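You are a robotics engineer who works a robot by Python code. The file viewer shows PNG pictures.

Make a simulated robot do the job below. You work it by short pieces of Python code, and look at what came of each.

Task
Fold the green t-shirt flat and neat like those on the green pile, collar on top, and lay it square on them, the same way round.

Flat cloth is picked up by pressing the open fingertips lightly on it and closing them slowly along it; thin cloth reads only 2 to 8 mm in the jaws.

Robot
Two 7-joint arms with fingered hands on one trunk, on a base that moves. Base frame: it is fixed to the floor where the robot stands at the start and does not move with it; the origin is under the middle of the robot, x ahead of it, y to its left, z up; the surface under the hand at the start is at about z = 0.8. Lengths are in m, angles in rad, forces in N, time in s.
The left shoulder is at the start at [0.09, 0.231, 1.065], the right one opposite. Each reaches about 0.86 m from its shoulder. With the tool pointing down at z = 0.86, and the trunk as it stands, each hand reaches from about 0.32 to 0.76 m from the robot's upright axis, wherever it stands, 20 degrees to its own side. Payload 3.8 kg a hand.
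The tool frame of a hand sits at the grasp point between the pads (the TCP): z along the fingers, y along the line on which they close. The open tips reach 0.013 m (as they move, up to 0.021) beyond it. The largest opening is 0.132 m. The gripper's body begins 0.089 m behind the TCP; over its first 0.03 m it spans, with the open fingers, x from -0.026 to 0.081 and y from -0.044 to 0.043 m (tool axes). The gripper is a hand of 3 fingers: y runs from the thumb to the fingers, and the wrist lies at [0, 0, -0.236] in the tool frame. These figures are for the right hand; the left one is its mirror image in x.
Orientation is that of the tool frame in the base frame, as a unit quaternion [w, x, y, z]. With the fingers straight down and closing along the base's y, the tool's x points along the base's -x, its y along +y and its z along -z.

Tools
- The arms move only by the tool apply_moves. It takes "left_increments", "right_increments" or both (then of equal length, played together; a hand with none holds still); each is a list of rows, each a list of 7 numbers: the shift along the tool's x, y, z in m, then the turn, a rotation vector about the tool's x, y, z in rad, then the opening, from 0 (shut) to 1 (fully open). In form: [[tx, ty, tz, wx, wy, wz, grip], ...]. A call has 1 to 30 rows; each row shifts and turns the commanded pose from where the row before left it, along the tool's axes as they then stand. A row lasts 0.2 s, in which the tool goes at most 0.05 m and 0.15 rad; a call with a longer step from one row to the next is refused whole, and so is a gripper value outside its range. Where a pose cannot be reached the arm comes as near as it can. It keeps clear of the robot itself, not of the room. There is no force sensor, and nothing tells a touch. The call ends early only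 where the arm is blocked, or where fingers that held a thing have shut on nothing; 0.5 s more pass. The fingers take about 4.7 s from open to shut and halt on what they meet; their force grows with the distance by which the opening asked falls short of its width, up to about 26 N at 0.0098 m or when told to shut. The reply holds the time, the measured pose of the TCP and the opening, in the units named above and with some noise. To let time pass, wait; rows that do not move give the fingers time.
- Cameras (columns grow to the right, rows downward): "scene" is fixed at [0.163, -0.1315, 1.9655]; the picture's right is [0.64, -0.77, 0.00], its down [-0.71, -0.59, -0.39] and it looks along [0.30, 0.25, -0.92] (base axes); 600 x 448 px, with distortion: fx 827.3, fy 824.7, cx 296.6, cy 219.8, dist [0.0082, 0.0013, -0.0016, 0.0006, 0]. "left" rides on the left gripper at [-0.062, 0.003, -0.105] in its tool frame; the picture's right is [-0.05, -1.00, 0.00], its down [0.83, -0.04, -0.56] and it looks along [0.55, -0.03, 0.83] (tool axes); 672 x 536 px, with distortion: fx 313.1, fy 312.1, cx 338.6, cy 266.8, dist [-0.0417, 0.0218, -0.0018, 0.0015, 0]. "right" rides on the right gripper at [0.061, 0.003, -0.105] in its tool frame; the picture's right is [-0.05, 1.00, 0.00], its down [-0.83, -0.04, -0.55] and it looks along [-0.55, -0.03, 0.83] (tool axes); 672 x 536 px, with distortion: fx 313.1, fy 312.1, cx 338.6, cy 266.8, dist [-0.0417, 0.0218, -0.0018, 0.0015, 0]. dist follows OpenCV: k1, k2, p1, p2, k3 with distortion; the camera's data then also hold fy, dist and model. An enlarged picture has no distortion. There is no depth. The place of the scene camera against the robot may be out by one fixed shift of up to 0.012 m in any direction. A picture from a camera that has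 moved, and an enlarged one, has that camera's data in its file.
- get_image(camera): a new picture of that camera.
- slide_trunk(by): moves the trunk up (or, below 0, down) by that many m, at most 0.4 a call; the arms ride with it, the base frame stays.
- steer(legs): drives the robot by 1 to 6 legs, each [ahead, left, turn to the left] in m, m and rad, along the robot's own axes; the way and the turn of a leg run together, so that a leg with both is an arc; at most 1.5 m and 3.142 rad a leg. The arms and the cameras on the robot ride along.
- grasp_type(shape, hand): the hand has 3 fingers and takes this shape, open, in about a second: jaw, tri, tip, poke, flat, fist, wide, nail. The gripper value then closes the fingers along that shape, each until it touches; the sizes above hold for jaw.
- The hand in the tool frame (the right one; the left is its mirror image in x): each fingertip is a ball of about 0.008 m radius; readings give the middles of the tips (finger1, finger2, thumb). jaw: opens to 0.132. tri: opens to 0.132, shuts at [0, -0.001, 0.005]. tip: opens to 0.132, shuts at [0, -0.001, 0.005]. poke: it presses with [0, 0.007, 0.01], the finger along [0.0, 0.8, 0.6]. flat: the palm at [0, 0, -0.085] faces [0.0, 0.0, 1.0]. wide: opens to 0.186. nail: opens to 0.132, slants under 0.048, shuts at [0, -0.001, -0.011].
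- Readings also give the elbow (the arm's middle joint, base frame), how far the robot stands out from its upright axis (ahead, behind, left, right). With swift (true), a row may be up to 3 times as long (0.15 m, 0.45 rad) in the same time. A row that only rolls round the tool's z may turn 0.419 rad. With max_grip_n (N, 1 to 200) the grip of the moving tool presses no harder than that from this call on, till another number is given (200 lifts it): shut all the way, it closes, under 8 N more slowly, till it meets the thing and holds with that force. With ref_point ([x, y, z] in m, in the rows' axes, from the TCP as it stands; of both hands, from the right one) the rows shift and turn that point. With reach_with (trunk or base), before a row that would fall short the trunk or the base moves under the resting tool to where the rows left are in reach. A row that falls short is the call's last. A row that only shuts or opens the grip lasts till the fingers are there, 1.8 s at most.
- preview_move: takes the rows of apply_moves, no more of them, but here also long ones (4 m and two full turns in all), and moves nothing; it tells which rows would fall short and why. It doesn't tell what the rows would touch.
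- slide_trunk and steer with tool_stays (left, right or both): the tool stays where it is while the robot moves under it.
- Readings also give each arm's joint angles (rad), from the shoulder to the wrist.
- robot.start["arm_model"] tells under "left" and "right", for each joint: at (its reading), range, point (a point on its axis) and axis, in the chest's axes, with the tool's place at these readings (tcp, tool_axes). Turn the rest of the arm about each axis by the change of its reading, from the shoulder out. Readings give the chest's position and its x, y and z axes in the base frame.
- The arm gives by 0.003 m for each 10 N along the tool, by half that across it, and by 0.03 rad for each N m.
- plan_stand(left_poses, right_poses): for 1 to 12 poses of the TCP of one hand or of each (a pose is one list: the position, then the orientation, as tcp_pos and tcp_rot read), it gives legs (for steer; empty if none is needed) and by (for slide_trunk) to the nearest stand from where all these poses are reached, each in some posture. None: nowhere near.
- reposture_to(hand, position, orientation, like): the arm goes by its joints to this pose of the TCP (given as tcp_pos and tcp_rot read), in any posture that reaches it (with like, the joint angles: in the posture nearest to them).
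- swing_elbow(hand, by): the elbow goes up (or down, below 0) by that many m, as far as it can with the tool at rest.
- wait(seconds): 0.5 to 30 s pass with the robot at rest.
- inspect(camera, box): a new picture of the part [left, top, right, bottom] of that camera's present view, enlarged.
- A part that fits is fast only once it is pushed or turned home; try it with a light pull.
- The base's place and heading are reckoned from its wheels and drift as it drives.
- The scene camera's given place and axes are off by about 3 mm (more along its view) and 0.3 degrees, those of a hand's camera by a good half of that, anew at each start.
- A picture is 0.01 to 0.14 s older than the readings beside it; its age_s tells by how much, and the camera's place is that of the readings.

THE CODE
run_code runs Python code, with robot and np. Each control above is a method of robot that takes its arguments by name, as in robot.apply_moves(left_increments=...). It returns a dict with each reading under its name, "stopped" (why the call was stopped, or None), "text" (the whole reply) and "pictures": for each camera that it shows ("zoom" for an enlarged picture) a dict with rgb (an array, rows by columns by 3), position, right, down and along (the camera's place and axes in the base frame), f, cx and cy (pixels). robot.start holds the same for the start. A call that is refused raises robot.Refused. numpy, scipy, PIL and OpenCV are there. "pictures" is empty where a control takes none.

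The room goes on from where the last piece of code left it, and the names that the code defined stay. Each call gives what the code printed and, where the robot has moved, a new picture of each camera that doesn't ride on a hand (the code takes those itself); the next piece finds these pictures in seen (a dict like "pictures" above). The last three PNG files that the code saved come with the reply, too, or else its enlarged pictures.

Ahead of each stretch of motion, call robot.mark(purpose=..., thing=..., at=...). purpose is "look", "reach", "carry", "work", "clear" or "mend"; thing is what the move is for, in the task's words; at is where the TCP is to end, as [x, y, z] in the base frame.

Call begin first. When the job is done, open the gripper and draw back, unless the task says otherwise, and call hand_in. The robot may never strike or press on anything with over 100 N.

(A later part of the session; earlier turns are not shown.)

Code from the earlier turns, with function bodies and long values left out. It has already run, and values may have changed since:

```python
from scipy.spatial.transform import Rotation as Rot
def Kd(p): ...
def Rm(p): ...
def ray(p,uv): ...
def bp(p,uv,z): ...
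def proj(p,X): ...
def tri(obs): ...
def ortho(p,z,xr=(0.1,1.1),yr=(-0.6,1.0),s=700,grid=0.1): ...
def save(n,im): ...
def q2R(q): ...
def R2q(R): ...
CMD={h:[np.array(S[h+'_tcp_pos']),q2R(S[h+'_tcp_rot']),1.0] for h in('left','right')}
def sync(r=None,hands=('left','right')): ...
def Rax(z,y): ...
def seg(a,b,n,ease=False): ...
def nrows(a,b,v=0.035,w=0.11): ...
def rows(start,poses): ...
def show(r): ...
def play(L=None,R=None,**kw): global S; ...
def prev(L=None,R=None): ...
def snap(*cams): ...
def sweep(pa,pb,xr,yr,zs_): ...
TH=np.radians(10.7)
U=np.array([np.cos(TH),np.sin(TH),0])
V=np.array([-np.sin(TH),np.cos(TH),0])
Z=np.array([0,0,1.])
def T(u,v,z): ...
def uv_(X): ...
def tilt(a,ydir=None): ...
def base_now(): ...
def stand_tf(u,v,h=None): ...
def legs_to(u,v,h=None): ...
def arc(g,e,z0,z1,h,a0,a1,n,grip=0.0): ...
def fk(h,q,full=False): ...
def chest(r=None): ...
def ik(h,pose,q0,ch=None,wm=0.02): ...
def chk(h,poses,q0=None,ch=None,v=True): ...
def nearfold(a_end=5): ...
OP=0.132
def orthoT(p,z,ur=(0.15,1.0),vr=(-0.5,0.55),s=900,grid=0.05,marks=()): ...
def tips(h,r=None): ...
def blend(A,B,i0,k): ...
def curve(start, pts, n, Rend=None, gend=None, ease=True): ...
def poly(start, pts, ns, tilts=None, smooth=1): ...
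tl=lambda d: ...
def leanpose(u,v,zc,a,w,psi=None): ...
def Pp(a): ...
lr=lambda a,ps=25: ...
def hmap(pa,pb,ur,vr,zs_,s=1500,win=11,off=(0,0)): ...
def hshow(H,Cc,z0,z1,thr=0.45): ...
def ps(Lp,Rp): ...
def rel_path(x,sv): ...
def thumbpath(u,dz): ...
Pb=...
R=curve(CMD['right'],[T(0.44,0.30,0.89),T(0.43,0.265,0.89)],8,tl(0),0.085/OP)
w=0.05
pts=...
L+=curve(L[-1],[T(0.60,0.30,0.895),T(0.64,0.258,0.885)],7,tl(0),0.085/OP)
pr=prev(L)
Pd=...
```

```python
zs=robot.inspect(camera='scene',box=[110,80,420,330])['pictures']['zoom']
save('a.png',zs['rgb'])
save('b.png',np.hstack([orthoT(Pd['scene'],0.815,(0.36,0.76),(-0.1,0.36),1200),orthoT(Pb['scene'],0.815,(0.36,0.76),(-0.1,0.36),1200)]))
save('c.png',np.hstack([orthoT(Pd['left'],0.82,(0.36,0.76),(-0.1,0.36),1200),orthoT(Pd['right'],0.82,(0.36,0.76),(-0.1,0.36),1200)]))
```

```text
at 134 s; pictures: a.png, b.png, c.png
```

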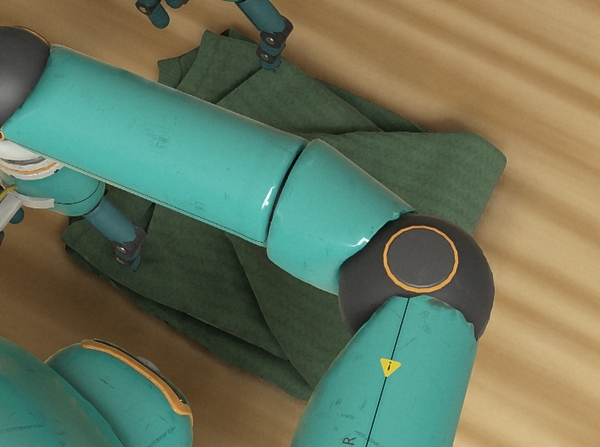

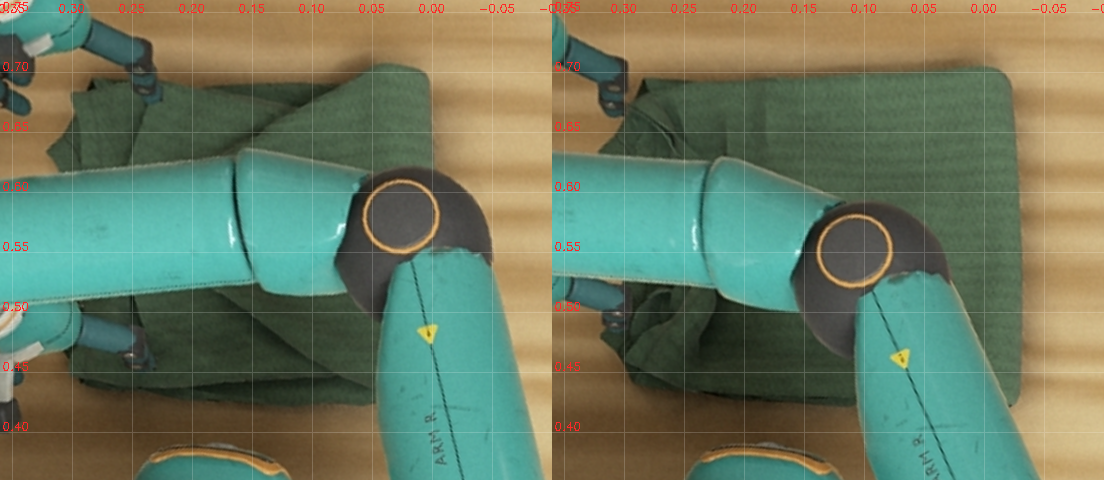

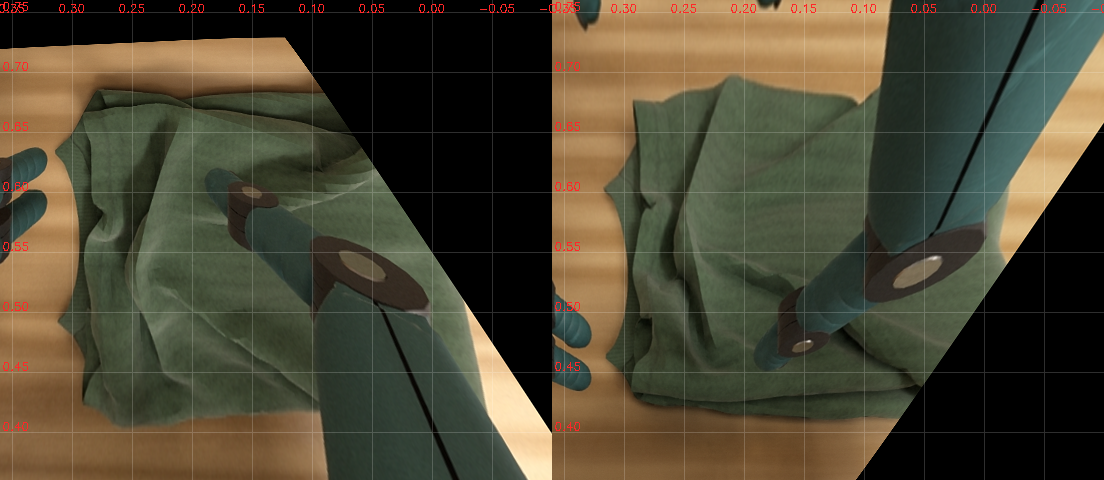

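```python
robot.mark(purpose='reach',thing='green t-shirt, all layers at the two shoulders',at=T(0.65,0.24,0.822).tolist())
uL,uR=0.650,0.454;fL,fR=0.282,0.286
def pz(u,fv,w,z): return [T(u,fv-w/2-0.008,z),tl(0),w/OP]
L=poly(CMD['left'],[pz(uL,fL,0.04,0.852),pz(uL,fL,0.036,0.827)],[8,4]);R=poly(CMD['right'],[pz(uR,fR,0.04,0.852),pz(uR,fR,0.036,0.827)],[8,4])
L+=seg(L[-1],pz(uL,fL,0.074,0.826),8);R+=seg(R[-1],pz(uR,fR,0.074,0.826),8)
L+=seg(L[-1],pz(uL,fL,0.074,0.8205),1);R+=seg(R[-1],pz(uR,fR,0.074,0.8205),1)
pr=prev(L,R)
if 'every row' in pr['text']:
    r=play(L,R);print(tips('left'),tips('right'));print(r['left_fingertips'],r['right_fingertips'])
    Pe=snap('left','right','scene')
    save('a.png',np.hstack([Pe['left']['rgb'],Pe['right']['rgb']]))
```

```text
every row is in reach
left fingertips at the last pose, as now bent (base frame): [[0.598, 0.405, 0.815], [0.574, 0.4, 0.816], [0.605, 0.302, 0.817]]
right fingertips at the last pose, as now bent (base frame): [[0.38, 0.367, 0.816], [0.404, 0.371, 0.815], [0.411, 0.269, 0.817]]
t 138.8 stopped None
left [0.5951, 0.3528, 0.8226] err [ 0.0004 -0.0008  0.0021] [0.008 0.003 0.003] open 0.0758 q [1.909, 1.169, -2.023, 1.852, -1.452, 0.929, -0.288] elb [0.46, 0.556, 1.233]
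right [0.4013, 0.3196, 0.8217] err [-0.0001 -0.0015  0.0012] [ 0.006  0.001 -0.001] open 0.0751 q [1.731, -0.026, -1.431, 1.508, 1.372, -1.466, 0.01] elb [0.4312, 0.0259, 1.096]
[array([0.6628, 0.2817, 0.8175]), array([0.6387, 0.2806, 0.8182]), array([0.6494, 0.1869, 0.8194])] [array([0.442 , 0.2849, 0.8163]), array([0.4658, 0.2833, 0.8164]), array([0.454 , 0.1905, 0.8176])]
[[-0.0124, 0.0456, 0.0047], [0.0117, 0.0444, 0.0041], [0.0007, -0.0493, 0.0036]] [[0.0116, 0.0454, 0.0051], [-0.0122, 0.0438, 0.005], [-0.0003, -0.049, 0.0044]]
at 139 s; pictures: scene, a.png
```

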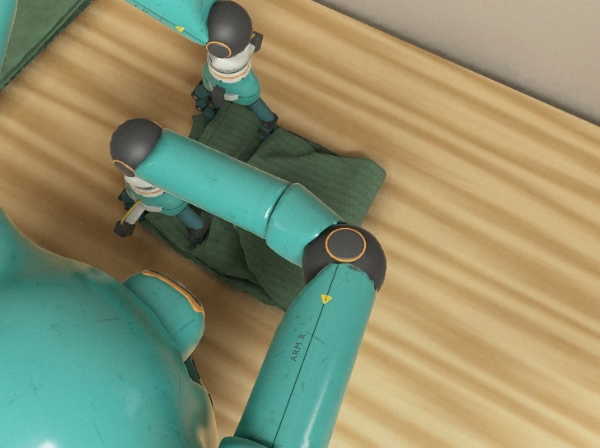

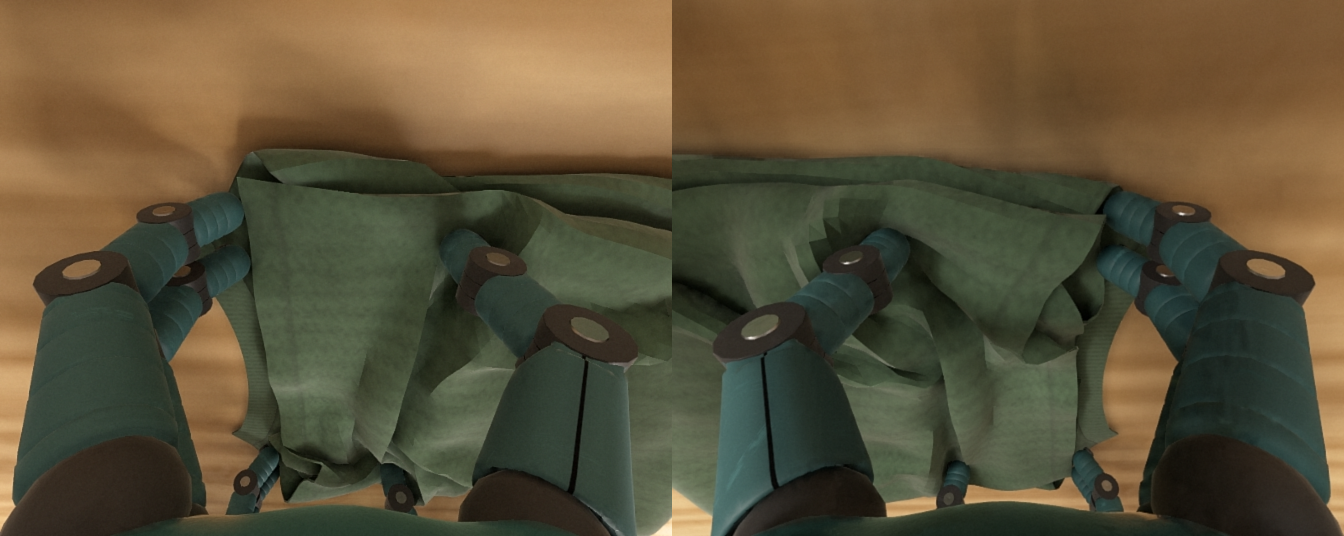

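```python
zl=robot.inspect(camera='left',box=[160,130,400,330])['pictures']['zoom']
zr=robot.inspect(camera='right',box=[290,140,530,340])['pictures']['zoom']
zl2=robot.inspect(camera='left',box=[215,410,435,530])['pictures']['zoom']
zr2=robot.inspect(camera='right',box=[250,400,470,520])['pictures']['zoom']
save('a.png',np.hstack([zl['rgb'],zr['rgb']]));save('b.png',np.hstack([zl2['rgb'],zr2['rgb']]))
```

```text
at 139 s; pictures: a.png, b.png
```

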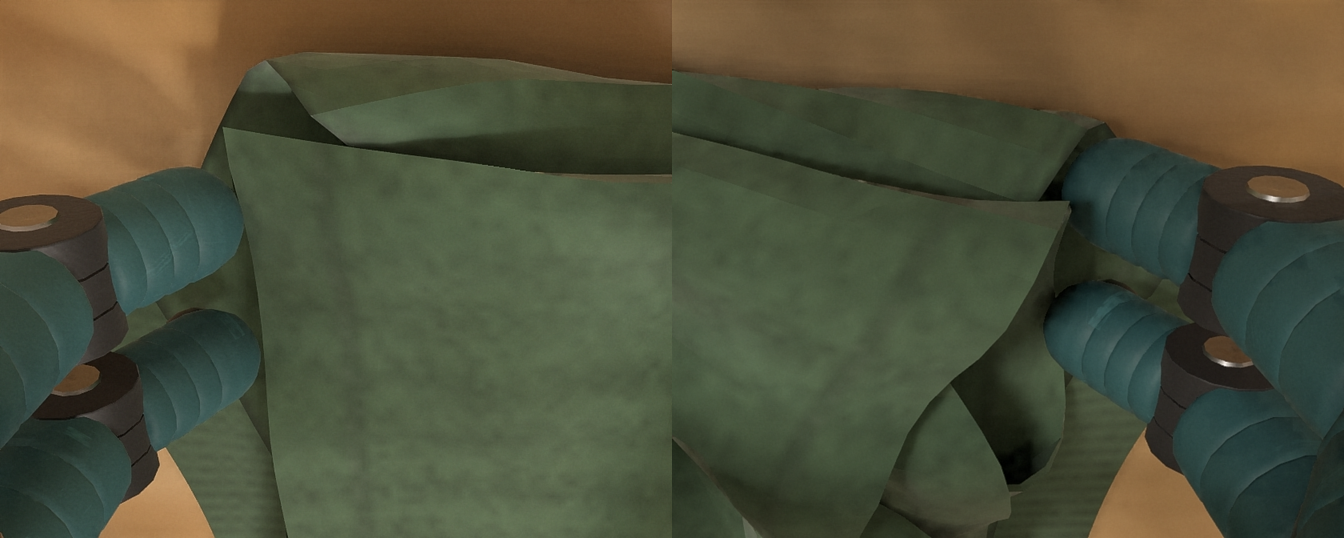

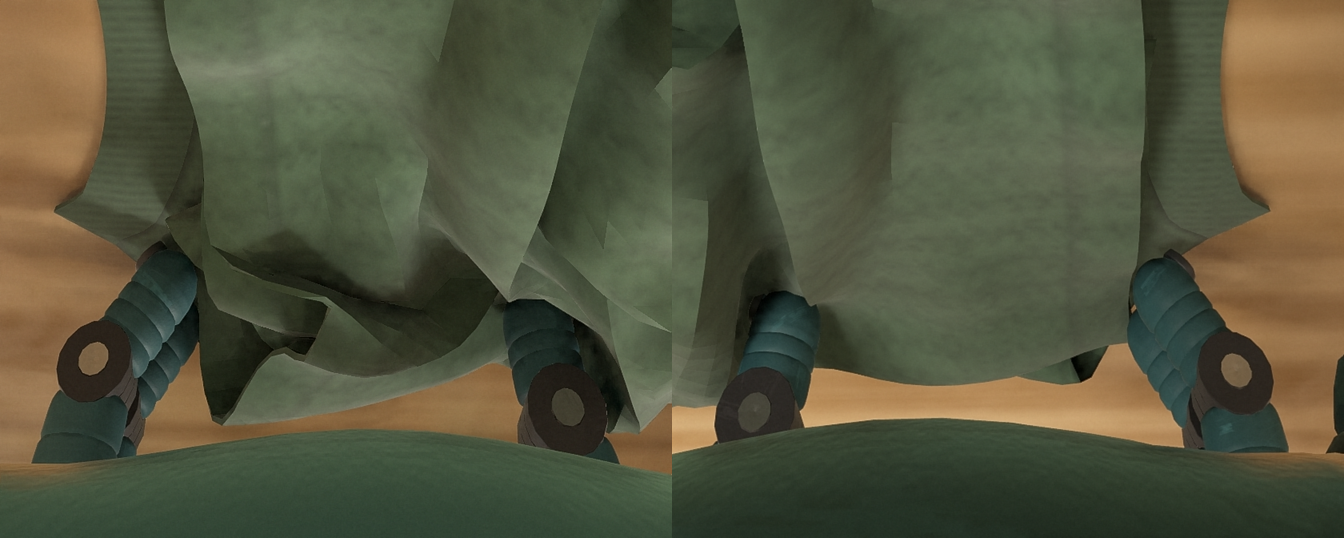

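```python
def gather(u,vt,zt,vf,zf,grip=None):
    d=vf-vt;b=min(np.arctan2(zt-zf-0.001,d),np.radians(10))
    R_=Rax(-Z*np.cos(b)-V*np.sin(b),V)
    zm=zf+d/2*np.tan(b)+0.0005
    return [T(u,(vt+vf)/2,zm)-R_.apply([0,0,0.0043]),R_,max(0,(d-0.018)/OP) if grip is None else grip]
n=16
def gpath(u,vt,zt,vf):
    out=seg(CMD['left' if u>0.55 else 'right'],gather(u,vt,zt,vf,0.8098),2)
    for i in range(1,n+1): out.append(gather(u,vt,zt,vf+(vt+0.03-vf)*i/n,0.8098))
    e=out[-1];out+=[[e[0],e[1],0.004/OP],[e[0],e[1],0],[e[0],e[1],0]]
    return out
L=gpath(uL,0.188,0.8172,0.282);R=gpath(uR,0.191,0.816,0.285)
pr=prev(L,R)
if 'every row' in pr['text']:
    r=play(L,R);print(tips('left'),tips('right'));print(r['left_fingertips'],r['right_fingertips'])
    Pe=snap('left','right','scene')
    save('a.png',np.hstack([Pe['left']['rgb'],Pe['right']['rgb']]))
```

```text
every row is in reach
left fingertips at the last pose, as now bent (base frame): [[0.605, 0.365, 0.805], [0.581, 0.361, 0.805], [0.61, 0.272, 0.823]]
right fingertips at the last pose, as now bent (base frame): [[0.388, 0.327, 0.805], [0.411, 0.33, 0.805], [0.417, 0.238, 0.822]]
t 143.6 stopped None
left [0.6004, 0.321, 0.8197] err [-0.0005  0.0001  0.0025] [-0.008  0.002 -0.   ] open 0.0182 q [1.848, 1.192, -1.962, 1.855, -1.429, 0.799, -0.323] elb [0.457, 0.5649, 1.221]
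right [0.4073, 0.2874, 0.819] err [-0.0004 -0.      0.0019] [-0.003  0.004 -0.001] open 0.0163 q [1.777, -0.044, -1.482, 1.475, 1.426, -1.567, 0.01] elb [0.4302, 0.0338, 1.107]
[array([0.6618, 0.2178, 0.8135]), array([0.6375, 0.2169, 0.8144]), array([0.6496, 0.191 , 0.8199])] [array([0.4409, 0.2188, 0.8133]), array([0.466 , 0.2192, 0.8144]), array([0.4537, 0.194 , 0.8192])]
[[-0.0123, 0.0147, 0.0038], [0.0121, 0.0137, 0.0031], [0.0, -0.0128, 0.002]] [[0.0127, 0.0128, 0.0037], [-0.0124, 0.013, 0.0024], [-0.0001, -0.0126, 0.0019]]
at 144 s; pictures: scene, a.png
```

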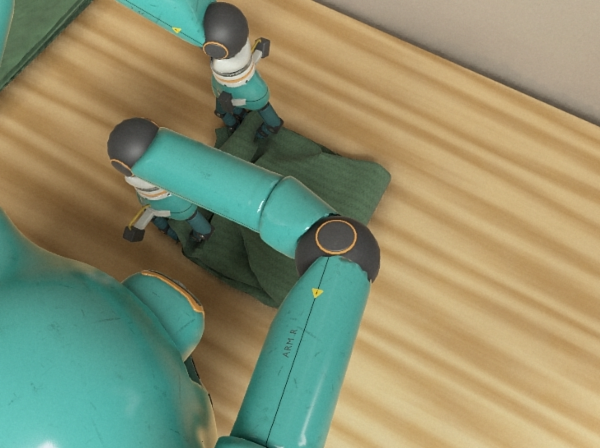

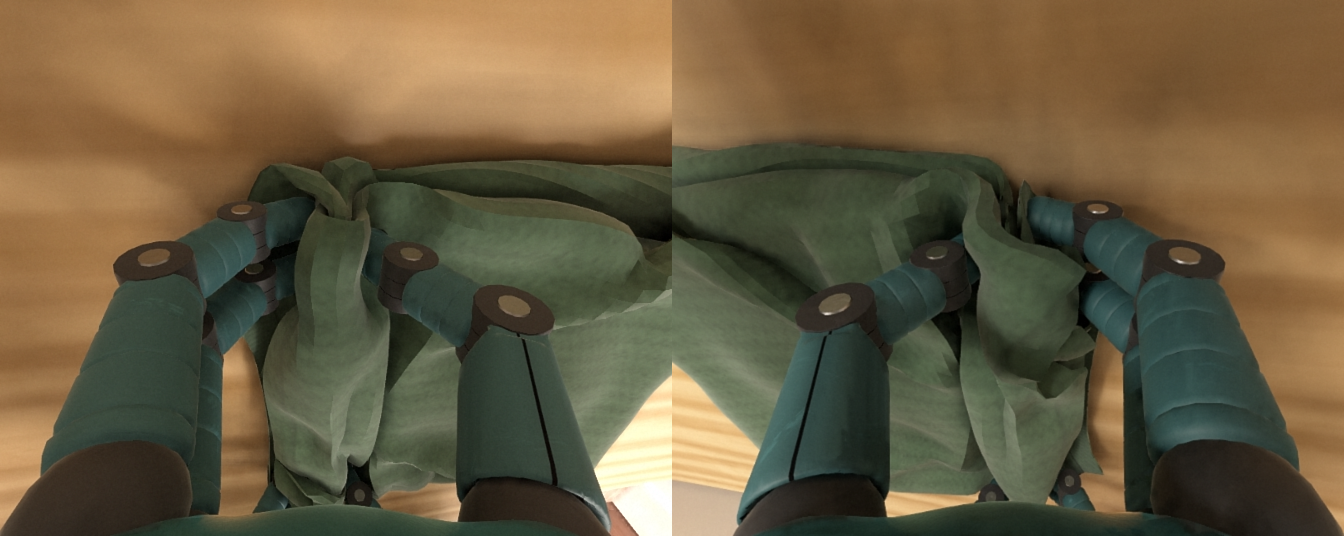

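```python
robot.mark(purpose='carry',thing='folded green t-shirt',at=[0.56,0.83,0.89])
L=seg(CMD['left'],[T(uL,0.115,0.93),tl(0),0],9,True);R=seg(CMD['right'],[T(uR,0.117,0.93),tl(0),0],9,True)
r=play(L,R)
Pe=snap('left','right','scene')
save('a.png',np.hstack([Pe['left']['rgb'],Pe['right']['rgb']]))
```

```text
t 146.6 stopped None
left [0.6177, 0.2335, 0.931] err [ 0.0004 -0.0002  0.001 ] [-0.001  0.006 -0.001] open 0.0165 q [2.091, 0.946, -1.859, 1.691, -1.225, 1.169, -0.22] elb [0.4843, 0.4771, 1.275]
right [0.4242, 0.1984, 0.93] err [-0.0002 -0.0009  0.    ] [ 0.006  0.005 -0.001] open 0.0143 q [1.808, 0.401, -1.269, 1.923, 1.567, -1.592, 0.01] elb [0.455, -0.0981, 1.1621]
at 147 s; pictures: scene, a.png
```

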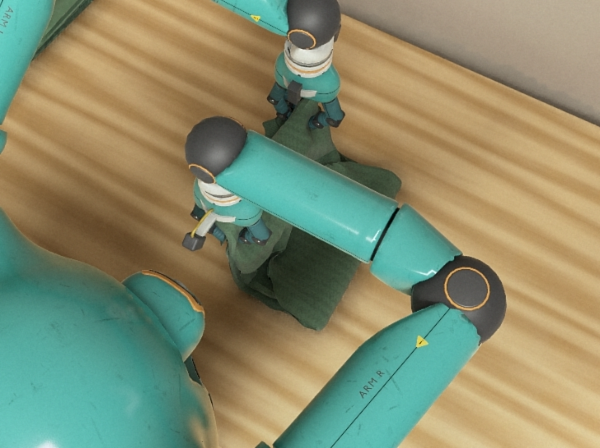

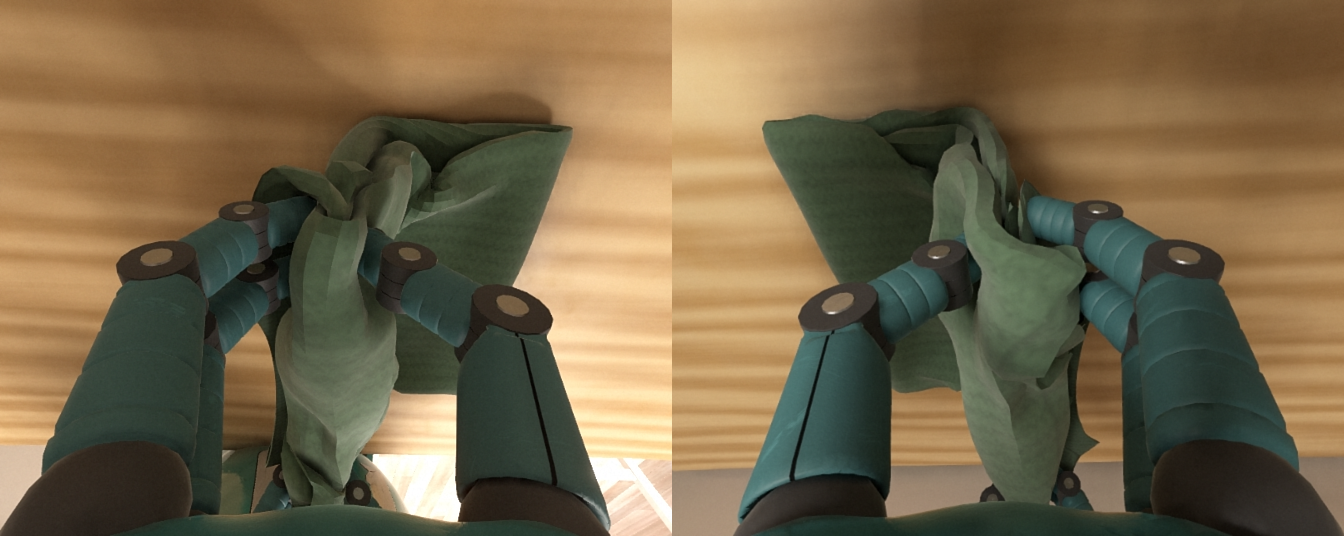

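```python
PA=np.radians(-5.2)
def pairpose(cu,cv,z,ang,half=0.098,lean=0):
    # ang: turn of the pair about the upright from the pick-up pose (left far, right near)
    Rz=Rot.from_euler('z',ang);c=T(cu,cv,z);d=Rz.apply(U)*half
    fwd=-Rz.apply(V);a=np.radians(lean)
    R_=Rax(fwd*np.sin(a)-Z*np.cos(a),Rz.apply(V))
    return [c+d,R_,0],[c-d,R_,0]
ANG=np.pi/2+PA
def onaxis(s): return 0.462+s*np.cos(PA),0.727+s*np.sin(PA)
def laypath():
    P_=[pairpose(*onaxis(s),z,ANG,lean=l) for s,z,l in [(0.0,1.15,0),(0.0,1.10,0),(0.12,0.99,0),(0.24,0.885,5),(0.33,0.89,22)]]
    return [p[0] for p in P_],[p[1] for p in P_]
Lp,Rp=laypath();cp,cR=chest()
for sv in (0.44,0.48,0.52):
  for hd in (0,8,15):
    f=stand_tf(0.14,sv,TH+np.radians(hd));b=base_now()
    q=np.array([2.3,1.2,-2.0,1.9,-1.2,1.2,0.8]);o=[]
    for P_ in Lp:
        q,e,m=ik('left',f(P_),q);el=cR@fk('left',q,True)[2][3]+cp
        el=Rot.from_euler('z',TH+np.radians(hd)-b[2]).apply(el-np.r_[b[:2],0])+T(0.14,sv,0)
        o.append((round(float(e),3),round(float(q[3]),1),round(float(el@V),2)))
    q=np.array([2.1,0.2,-1.3,1.6,1.7,-1.6,-1.3]);o2=[]
    for P_ in Rp:
        q,e,m=ik('right',f(P_),q);o2.append((round(float(e),3),round(float(q[3]),1),round(float(m),2)))
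    print(sv,hd,o,o2)
```

```text
0.44 0 [(0.0, 2.0, 0.98), (0.0, 2.1, 0.98), (0.0, 1.8, 0.96), (0.0, 1.4, 0.91), (0.0, 1.3, 0.89)] [(0.0, 1.2, 0.32), (0.0, 1.3, 0.43), (0.0, 1.1, 0.53), (0.004, 0.2, 0.16), (0.015, 0.2, 0.16)]
0.44 8 [(0.0, 1.9, 0.97), (0.0, 2.0, 0.97), (0.0, 1.7, 0.94), (0.0, 1.2, 0.89), (0.0, 1.1, 0.87)] [(0.0, 1.4, 0.33), (0.0, 1.5, 0.44), (0.0, 1.3, 0.55), (0.0, 0.8, 0.56), (0.0, 0.5, 0.47)]
0.44 15 [(0.0, 1.8, 0.95), (0.0, 1.9, 0.96), (0.0, 1.6, 0.93), (0.0, 1.0, 0.86), (0.0, 0.8, 0.83)] [(0.0, 1.5, 0.35), (0.0, 1.6, 0.46), (0.0, 1.4, 0.57), (0.0, 1.0, 0.68), (0.0, 0.9, 0.74)]
0.48 0 [(0.0, 2.1, 1.01), (0.0, 2.2, 1.01), (0.0, 1.9, 0.98), (0.0, 1.4, 0.93), (0.0, 1.3, 0.92)] [(0.0, 1.4, 0.34), (0.0, 1.5, 0.45), (0.0, 1.3, 0.55), (0.0, 0.7, 0.46), (0.0, 0.4, 0.32)]
0.48 8 [(0.0, 2.0, 1.0), (0.0, 2.1, 1.01), (0.0, 1.8, 0.97), (0.0, 1.3, 0.91), (0.0, 1.1, 0.9)] [(0.0, 1.5, 0.35), (0.0, 1.6, 0.46), (0.0, 1.4, 0.58), (0.0, 1.0, 0.68), (0.0, 0.9, 0.67)]
0.48 15 [(0.0, 1.9, 0.98), (0.0, 2.0, 0.99), (0.0, 1.6, 0.96), (0.0, 1.1, 0.89), (0.0, 0.9, 0.86)] [(0.0, 1.6, 0.36), (0.0, 1.7, 0.47), (0.0, 1.6, 0.59), (0.0, 1.2, 0.7), (0.0, 1.1, 0.78)]
0.52 0 [(0.0, 2.1, 1.04), (0.0, 2.2, 1.04), (0.0, 1.9, 1.01), (0.0, 1.5, 0.96), (0.0, 1.3, 0.94)] [(0.0, 1.6, 0.35), (0.0, 1.7, 0.47), (0.0, 1.4, 0.57), (0.0, 0.9, 0.63), (0.0, 0.8, 0.56)]
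0.52 8 [(0.0, 2.0, 1.02), (0.0, 2.1, 1.03), (0.0, 1.8, 1.0), (0.0, 1.3, 0.94), (0.0, 1.1, 0.92)] [(0.0, 1.7, 0.36), (0.0, 1.8, 0.48), (0.0, 1.6, 0.59), (0.0, 1.2, 0.7), (0.0, 1.1, 0.8)]
0.52 15 [(0.0, 1.9, 1.01), (0.0, 2.0, 1.02), (0.0, 1.7, 0.98), (0.0, 1.1, 0.91), (0.0, 0.9, 0.89)] [(0.0, 1.8, 0.37), (0.0, 1.9, 0.48), (0.0, 1.7, 0.6), (0.0, 1.4, 0.72), (0.0, 1.3, 0.79)]
at 147 s; pictures: none, as the robot has not moved
```

```python
HD3=TH+np.radians(14);SU,SV=0.135,0.42
f=stand_tf(SU,SV,HD3)
cu,cv=onaxis(0.0);ce=f([T(cu,cv,1.165),tl(0),0])[0];ang_e=ANG-(HD3-base_now()[2])
print(uv_(ce),np.degrees(ang_e))
c0=(CMD['left'][0]+CMD['right'][0])/2
path=[]
n1=10
for i in range(1,n1+1):
    t=i/n1;c=c0+(T(0.552,0.0,1.065)-c0)*t;path.append((c,0.0))
B=curve([path[-1][0],tl(0),0],[T(0.552,-0.02,1.19),T(0.52,0.10,1.165),ce],18,ease=False)
for i,b in enumerate(B):
    t=max(0,(i+1-3)/15);s=0.5-0.5*np.cos(np.pi*t);path.append((b[0],ang_e*s))
path.append(path[-1])
PP=[pairpose(c@U,c@V,c[2],a) for c,a in path]
L=[p[0] for p in PP];R=[p[1] for p in PP]
print(np.linalg.norm(np.array(rows(CMD['left'],L))[:,:3],axis=1).max(),np.linalg.norm(np.array(rows(CMD['right'],R))[:,:3],axis=1).max())
pr=prev(L,R)
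if 'every row' in pr['text']:
    r=play(L,R);print(r['stands out'])
    Pe=snap('left','right','scene')
    save('a.png',np.hstack([Pe['left']['rgb'],Pe['right']['rgb']]))
    b=base_now();el=Rot.from_euler('z',HD3-b[2]).apply(np.array(r['left_elbow'])-np.r_[b[:2],0])+T(SU,SV,0);print('elbow at the pile stand',uv_(el))
```

```text
[0.5753 0.2295 1.165 ] 52.9953233403778
0.025677665059906814 0.018466456075814836
every row is in reach
left fingertips at the last pose, as now bent (base frame): [[0.559, 0.437, 1.162], [0.55, 0.415, 1.162], [0.577, 0.415, 1.165]]
right fingertips at the last pose, as now bent (base frame): [[0.463, 0.239, 1.161], [0.473, 0.26, 1.161], [0.489, 0.239, 1.163]]
t 153.6 stopped None
left [0.5671, 0.4196, 1.1656] err [ 0.001  -0.0006  0.0006] [-0.005  0.004 -0.001] open 0.0162 q [2.569, 1.51, -1.897, 1.745, -1.012, 1.717, 0.347] elb [0.3481, 0.6128, 1.3441]
right [0.4792, 0.2436, 1.1649] err [-0.0001 -0.0009 -0.0001] [-0.005  0.004  0.002] open 0.0138 q [2.327, 0.368, -1.161, 1.326, 2.016, -1.789, -1.248] elb [0.4141, -0.0369, 1.325]
[0.48, 0.28, 0.56, 0.3]
elbow at the pile stand [0.1981 0.9258 1.3441]
at 154 s; pictures: scene, a.png
```

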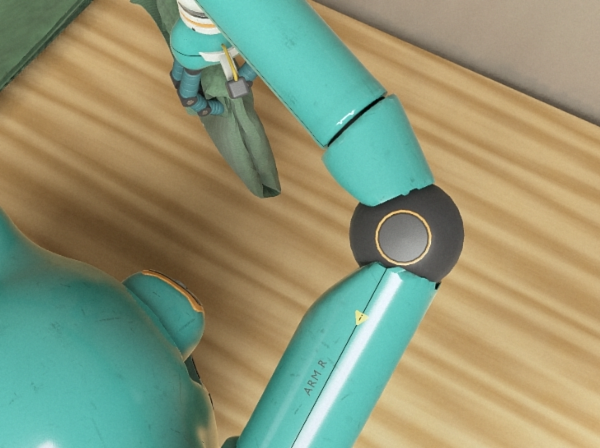

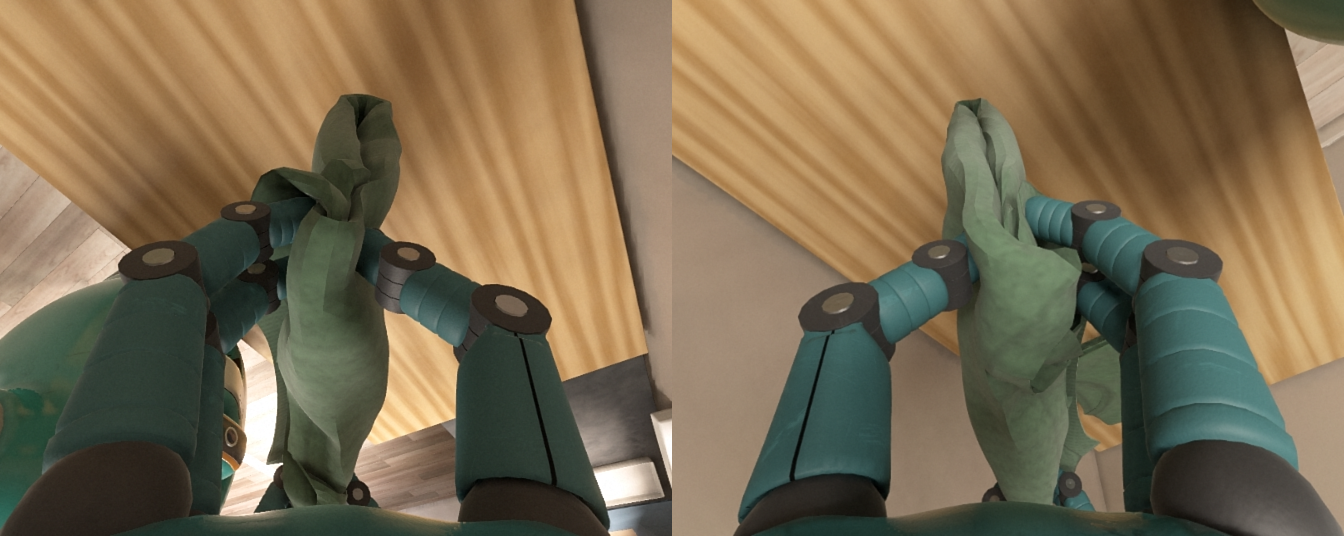

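```python
X,e=tri([(Pe['right'],(298,99)),(Pe['scene'],(271,197))]);print('bottom corner',uv_(X),e)
if X[2]>0.855:
    lg=legs_to(0.13,SV,HD3);th=lg[2];d=Rot.from_euler('z',-th/2).apply([lg[0],lg[1],0])*(th/2)/np.sin(th/2);lg=[float(d[0]),float(d[1]),th];print(lg)
    S=robot.steer(legs=[lg]);sync();show(S);print(uv_(np.r_[base_now()[:2],0]),np.degrees(base_now()[2]-TH),S['stands out'],uv_(np.array(S['left_elbow'])))
    print(uv_(CMD['left'][0]),uv_(CMD['right'][0]))
    Pf=snap('left','right','scene')
    save('a.png',np.hstack([Pf['left']['rgb'],Pf['right']['rgb']]))
    save('b.png',np.hstack([orthoT(Pf['left'],0.84,(0.35,0.9),(0.5,0.98),1200),orthoT(Pf['right'],0.84,(0.35,0.9),(0.5,0.98),1200)]))
```

```text
bottom corner [0.5266 0.1005 0.9361] [array([-2.5, -0.1]), array([-1.7,  0.5])]
[-0.015083977793222668, 0.2823009328271095, 0.5550963252425993]
t 160.0 stopped None
left [0.3167, 0.8894, 1.1659] err [0. 0. 0.] [0. 0. 0.] open 0.016 q [2.571, 1.51, -1.895, 1.747, -1.011, 1.717, 0.349] elb [0.03, 0.9439, 1.3439]
right [0.3308, 0.6934, 1.1649] err [0. 0. 0.] [0. 0. 0.] open 0.0136 q [2.325, 0.368, -1.161, 1.328, 2.016, -1.789, -1.246] elb [0.419, 0.418, 1.3249]
[0.1306 0.4188 0.    ] 12.73397382085067 [0.48, 0.28, 0.56, 0.3] [0.2047 0.9219 1.3439]
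[0.4763 0.8151 1.1659] [0.4538 0.6199 1.1649]
at 161 s; pictures: scene, a.png, b.png
```

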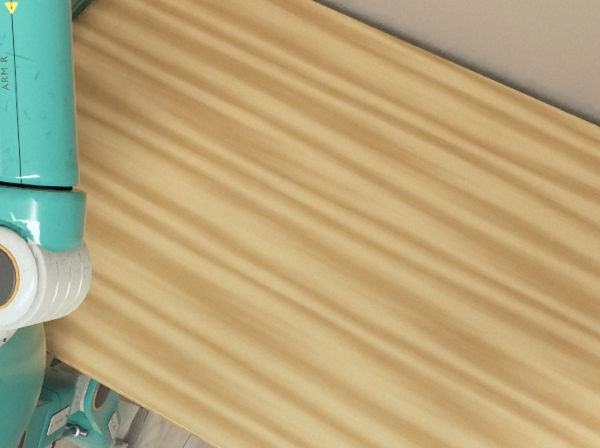

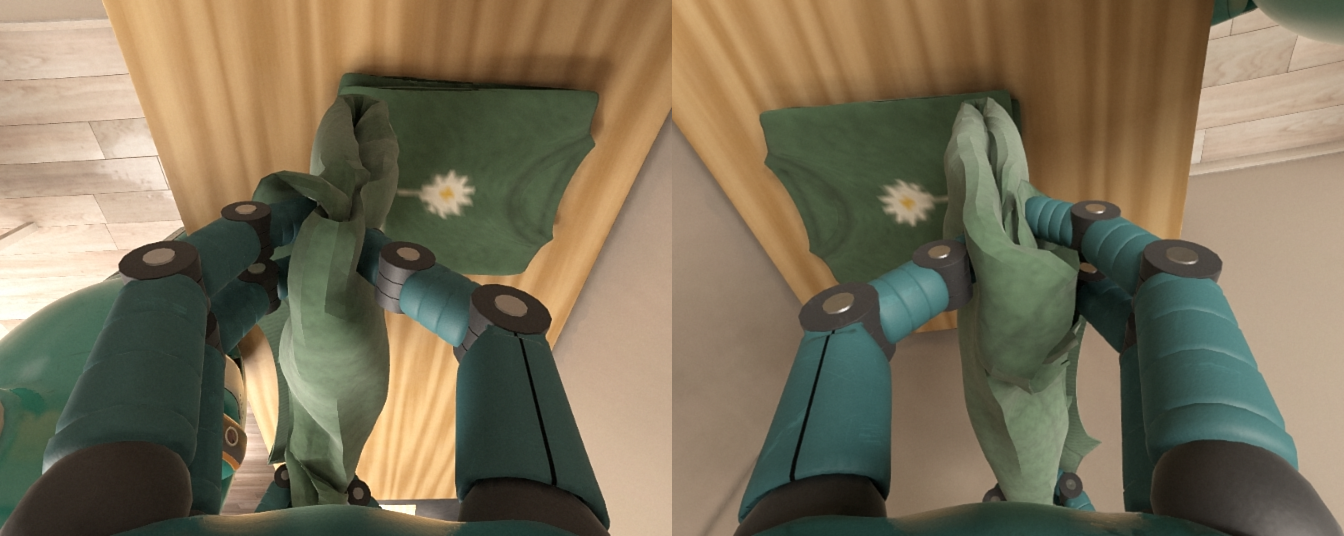

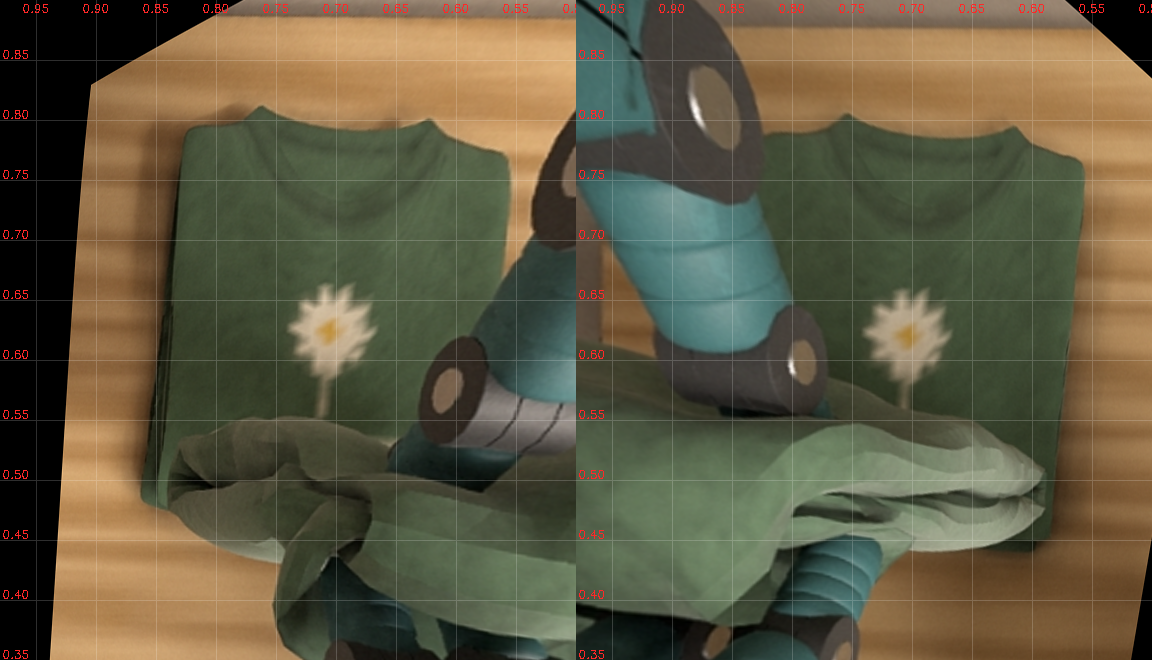

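```python
zl=robot.inspect(camera='left',box=[320,50,620,290])['pictures']['zoom']
zr=robot.inspect(camera='right',box=[70,60,370,300])['pictures']['zoom']
save('a.png',np.hstack([zl['rgb'],zr['rgb']]))
for nm,o in {'flower':[(Pf['left'],(447,194)),(Pf['right'],(234,201))],'tipL':[(Pf['left'],(595,145)),(Pf['right'],(137,252))],'tipR':[(Pf['left'],(553,239)),(Pf['right'],(92,164))],'shR':[(Pf['left'],(523,274)),(Pf['right'],(88,113))]}.items():
    X,e=tri(o);print(nm,uv_(X),e)
for nm,(p,uv,z) in {'nearL top':(Pf['left'],(340,88),.84),'nearL bot':(Pf['left'],(342,75),.81),'shL':(Pf['left'],(598,94),.84),'shR':(Pf['right'],(88,113),.84),'nearR':(Pf['right'],(337,92),.84),'wallfloor':(Pf['right'],(600,157),0.0),'pkL':(Pf['left'],(358,95),.93),'pkR':(Pf['right'],(298,99),.93)}.items(): print(nm,uv_(bp(p,uv,z)))
```

```text
flower [0.6252 0.7031 0.834 ] [array([-1.2, -0.2]), array([-1.1,  0.3])]
tipL [0.8167 0.7609 0.8317] [array([-1.7, -0.3]), array([-1.3,  0.5])]
tipR [0.8057 0.6171 0.8317] [array([-1.6, -0.5]), array([-2. ,  0.4])]
shR [0.7677 0.5573 0.8404] [array([-2.6, -0.9]), array([-3.8,  0.5])]
nearL top [0.4791 0.8477 0.84  ]
nearL bot [0.4823 0.8601 0.81  ]
shL [0.7925 0.8231 0.84  ]
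shR [0.763  0.5576 0.84  ]
nearR [0.4501 0.5892 0.84  ]
wallfloor [-0.5406  1.0457  0.    ]
pkL [0.4965 0.8467 0.93  ]
pkR [0.4872 0.5824 0.93  ]
at 162 s; pictures: a.png
```

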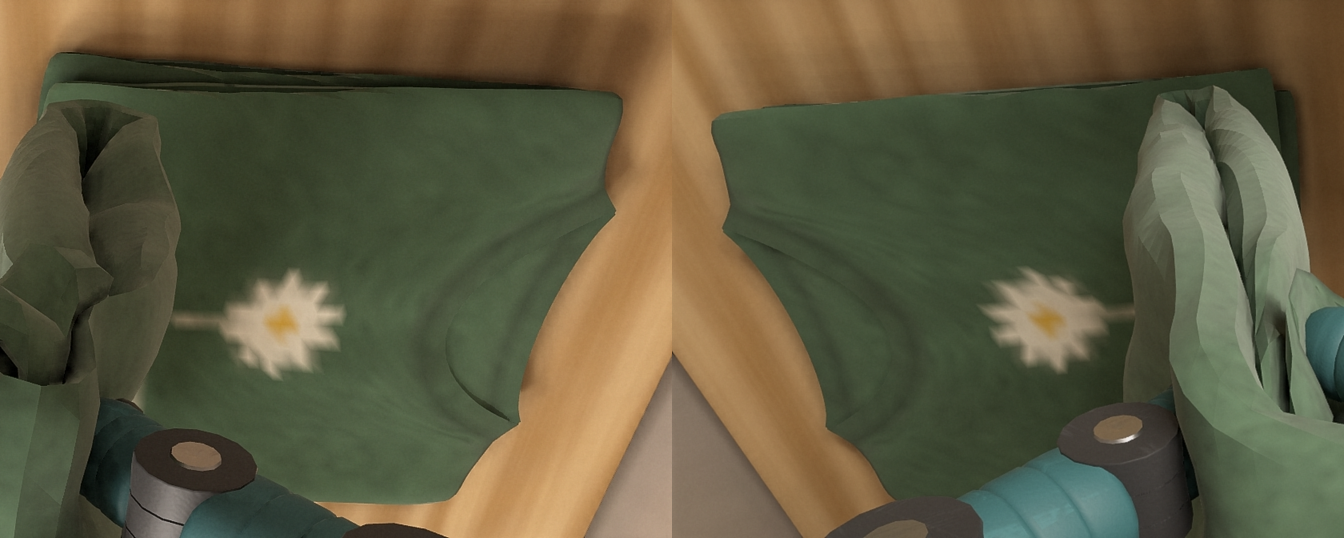

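```python
PA=np.radians(-5.3)
def onaxis(s,lat=0.002): return 0.4645+s*np.cos(PA)-lat*np.sin(PA),0.718+s*np.sin(PA)+lat*np.cos(PA)
ANG=np.pi/2+PA
hf=np.linalg.norm(CMD['left'][0]-CMD['right'][0])/2;print(hf)
W_=[pairpose(*onaxis(s),z,ANG+np.radians(da),half=hf+0.001) for s,z,da in [(-0.02,1.07,-2.5),(0.03,1.02,-2),(0.185,0.89,0)]]
ns=[6,4,13]
L=poly(CMD['left'],[w[0] for w in W_],ns);R=poly(CMD['right'],[w[1] for w in W_],ns)
robot.mark(purpose='carry',thing='folded green t-shirt, onto the green pile',at=W_[-1][0][0].tolist())
pr=prev(L,R)
if 'every row' in pr['text']:
    r=play(L[:10],R[:10]);print(r['stands out'],uv_(np.array(r['left_elbow'])))
    Pg=snap('left','right')
    save('a.png',np.hstack([Pg['left']['rgb'],Pg['right']['rgb']]))
```

```text
0.09825452915769325
every row is in reach
left fingertips at the last pose, as now bent (base frame): [[0.484, 0.92, 0.886], [0.488, 0.897, 0.886], [0.51, 0.911, 0.889]]
right fingertips at the last pose, as now bent (base frame): [[0.506, 0.699, 0.886], [0.505, 0.723, 0.887], [0.528, 0.713, 0.888]]
t 164.1 stopped None
left [0.3463, 0.8956, 1.0202] err [-0.0005 -0.     -0.0004] [ 0.     0.    -0.002] open 0.016 q [2.321, 1.464, -1.998, 1.871, -1.166, 1.351, 0.37] elb [0.0602, 0.958, 1.3108]
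right [0.3588, 0.6977, 1.0206] err [ 0.0003  0.0002 -0.    ] [0.003 0.    0.003] open 0.0136 q [2.094, 0.37, -1.306, 1.51, 1.819, -1.571, -1.199] elb [0.456, 0.4151, 1.2498]
[0.51, 0.28, 0.56, 0.3] [0.237  0.9302 1.3108]
at 164 s; pictures: scene, a.png
```

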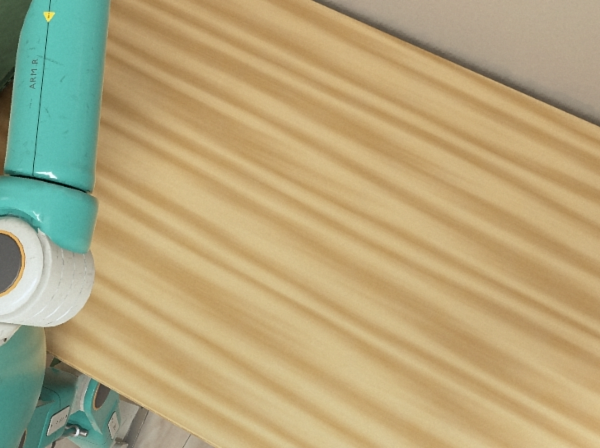

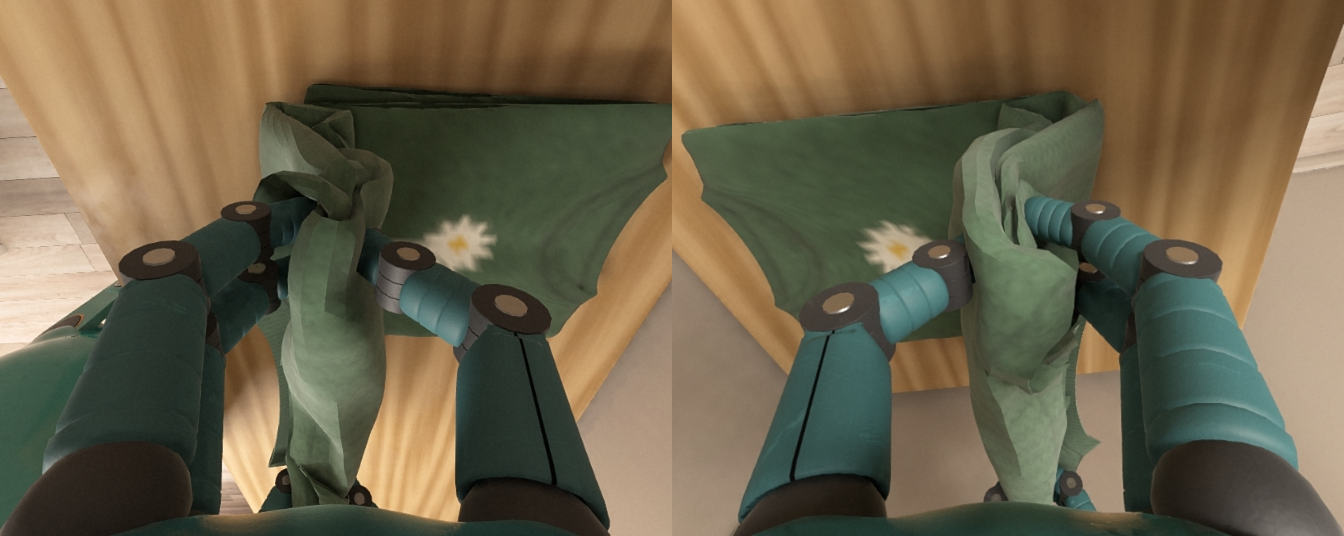

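```python
W_=[pairpose(*onaxis(s),z,ANG+np.radians(da),half=hf+0.002) for s,z,da in [(0.085,0.99,-2),(0.195,0.892,-0.5)]]
ns=[4,10]
L=poly(CMD['left'],[w[0] for w in W_],ns);R=poly(CMD['right'],[w[1] for w in W_],ns)
r=play(L,R);print(uv_(CMD['left'][0]),uv_(CMD['right'][0]))
Pg=snap('left','right','scene')
save('a.png',np.hstack([Pg['left']['rgb'],Pg['right']['rgb']]))
save('b.png',np.hstack([orthoT(Pg['left'],0.85,(0.35,0.9),(0.5,0.98),1200),orthoT(Pg['right'],0.85,(0.35,0.9),(0.5,0.98),1200)]))
```

```text
t 171.3 stopped None
left [0.509, 0.9111, 0.8916] err [ 0.0005 -0.0009 -0.0004] [-0.003 -0.    -0.004] open 0.0158 q [1.932, 0.904, -1.939, 1.124, -1.089, 1.19, 0.155] elb [0.227, 0.9038, 1.2259]
right [0.527, 0.7123, 0.892] err [0.0014 0.0001 0.    ] [-0.     0.003  0.002] open 0.0136 q [1.85, 0.279, -1.422, 0.946, 1.648, -1.457, -1.773] elb [0.4629, 0.4229, 1.1611]
[0.669  0.8017 0.892 ] [0.6487 0.6022 0.892 ]
at 172 s; pictures: scene, a.png, b.png
```

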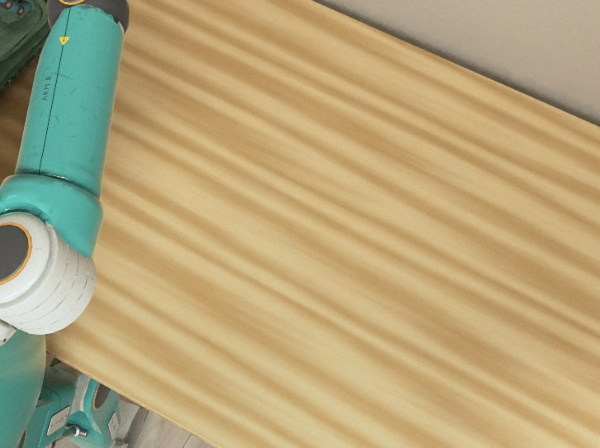

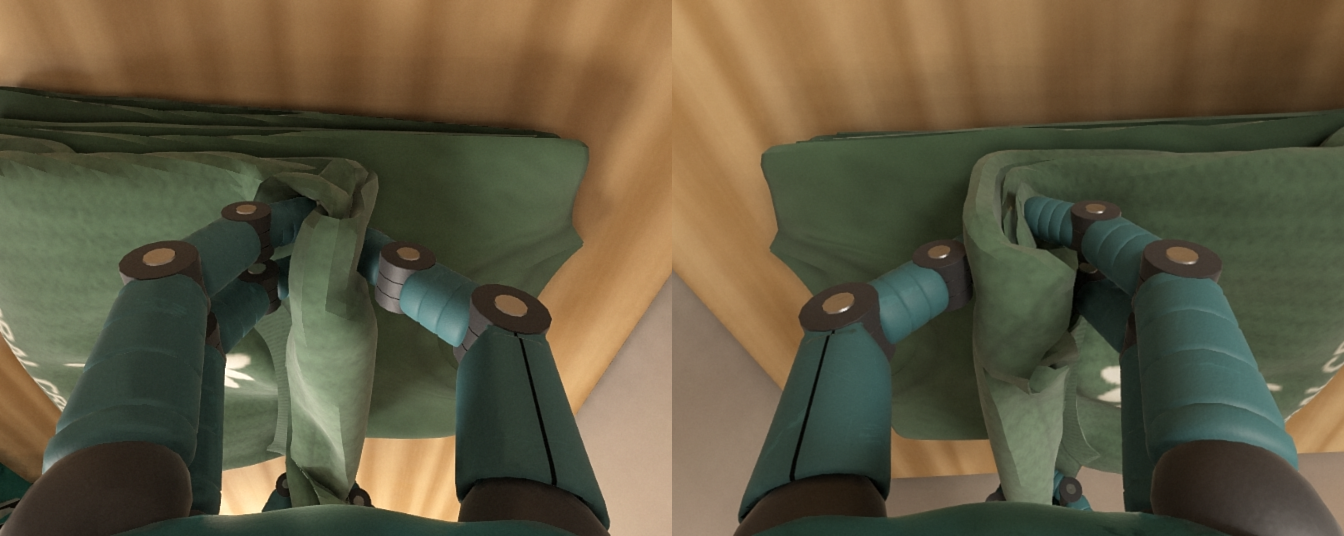

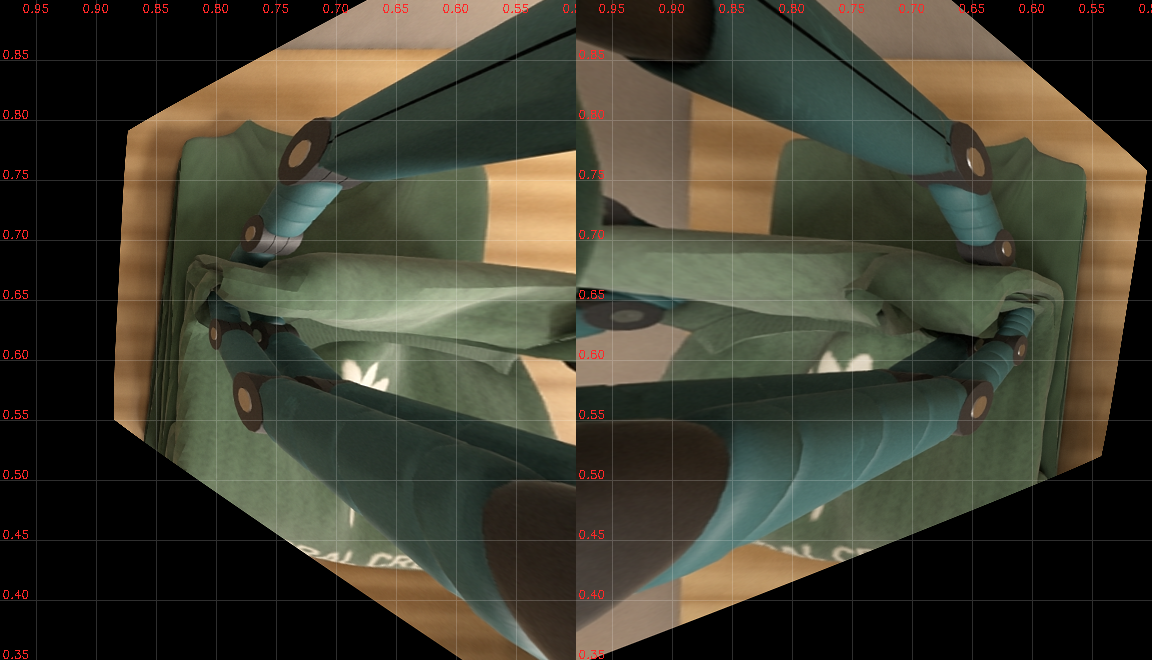

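```python
zl=robot.inspect(camera='left',box=[0,260,300,500])['pictures']['zoom']
zr=robot.inspect(camera='right',box=[372,260,672,500])['pictures']['zoom']
zs=robot.inspect(camera='scene',box=[0,0,134,100])['pictures']['zoom']
save('a.png',np.hstack([zl['rgb'],zr['rgb']]));save('b.png',zs['rgb'])
save('c.png',np.hstack([orthoT(Pg['left'],0.86,(0.38,0.72),(0.52,0.9),1500),orthoT(Pg['right'],0.86,(0.38,0.72),(0.52,0.9),1500)]))
```

```text
at 176 s; pictures: a.png, b.png, c.png
```

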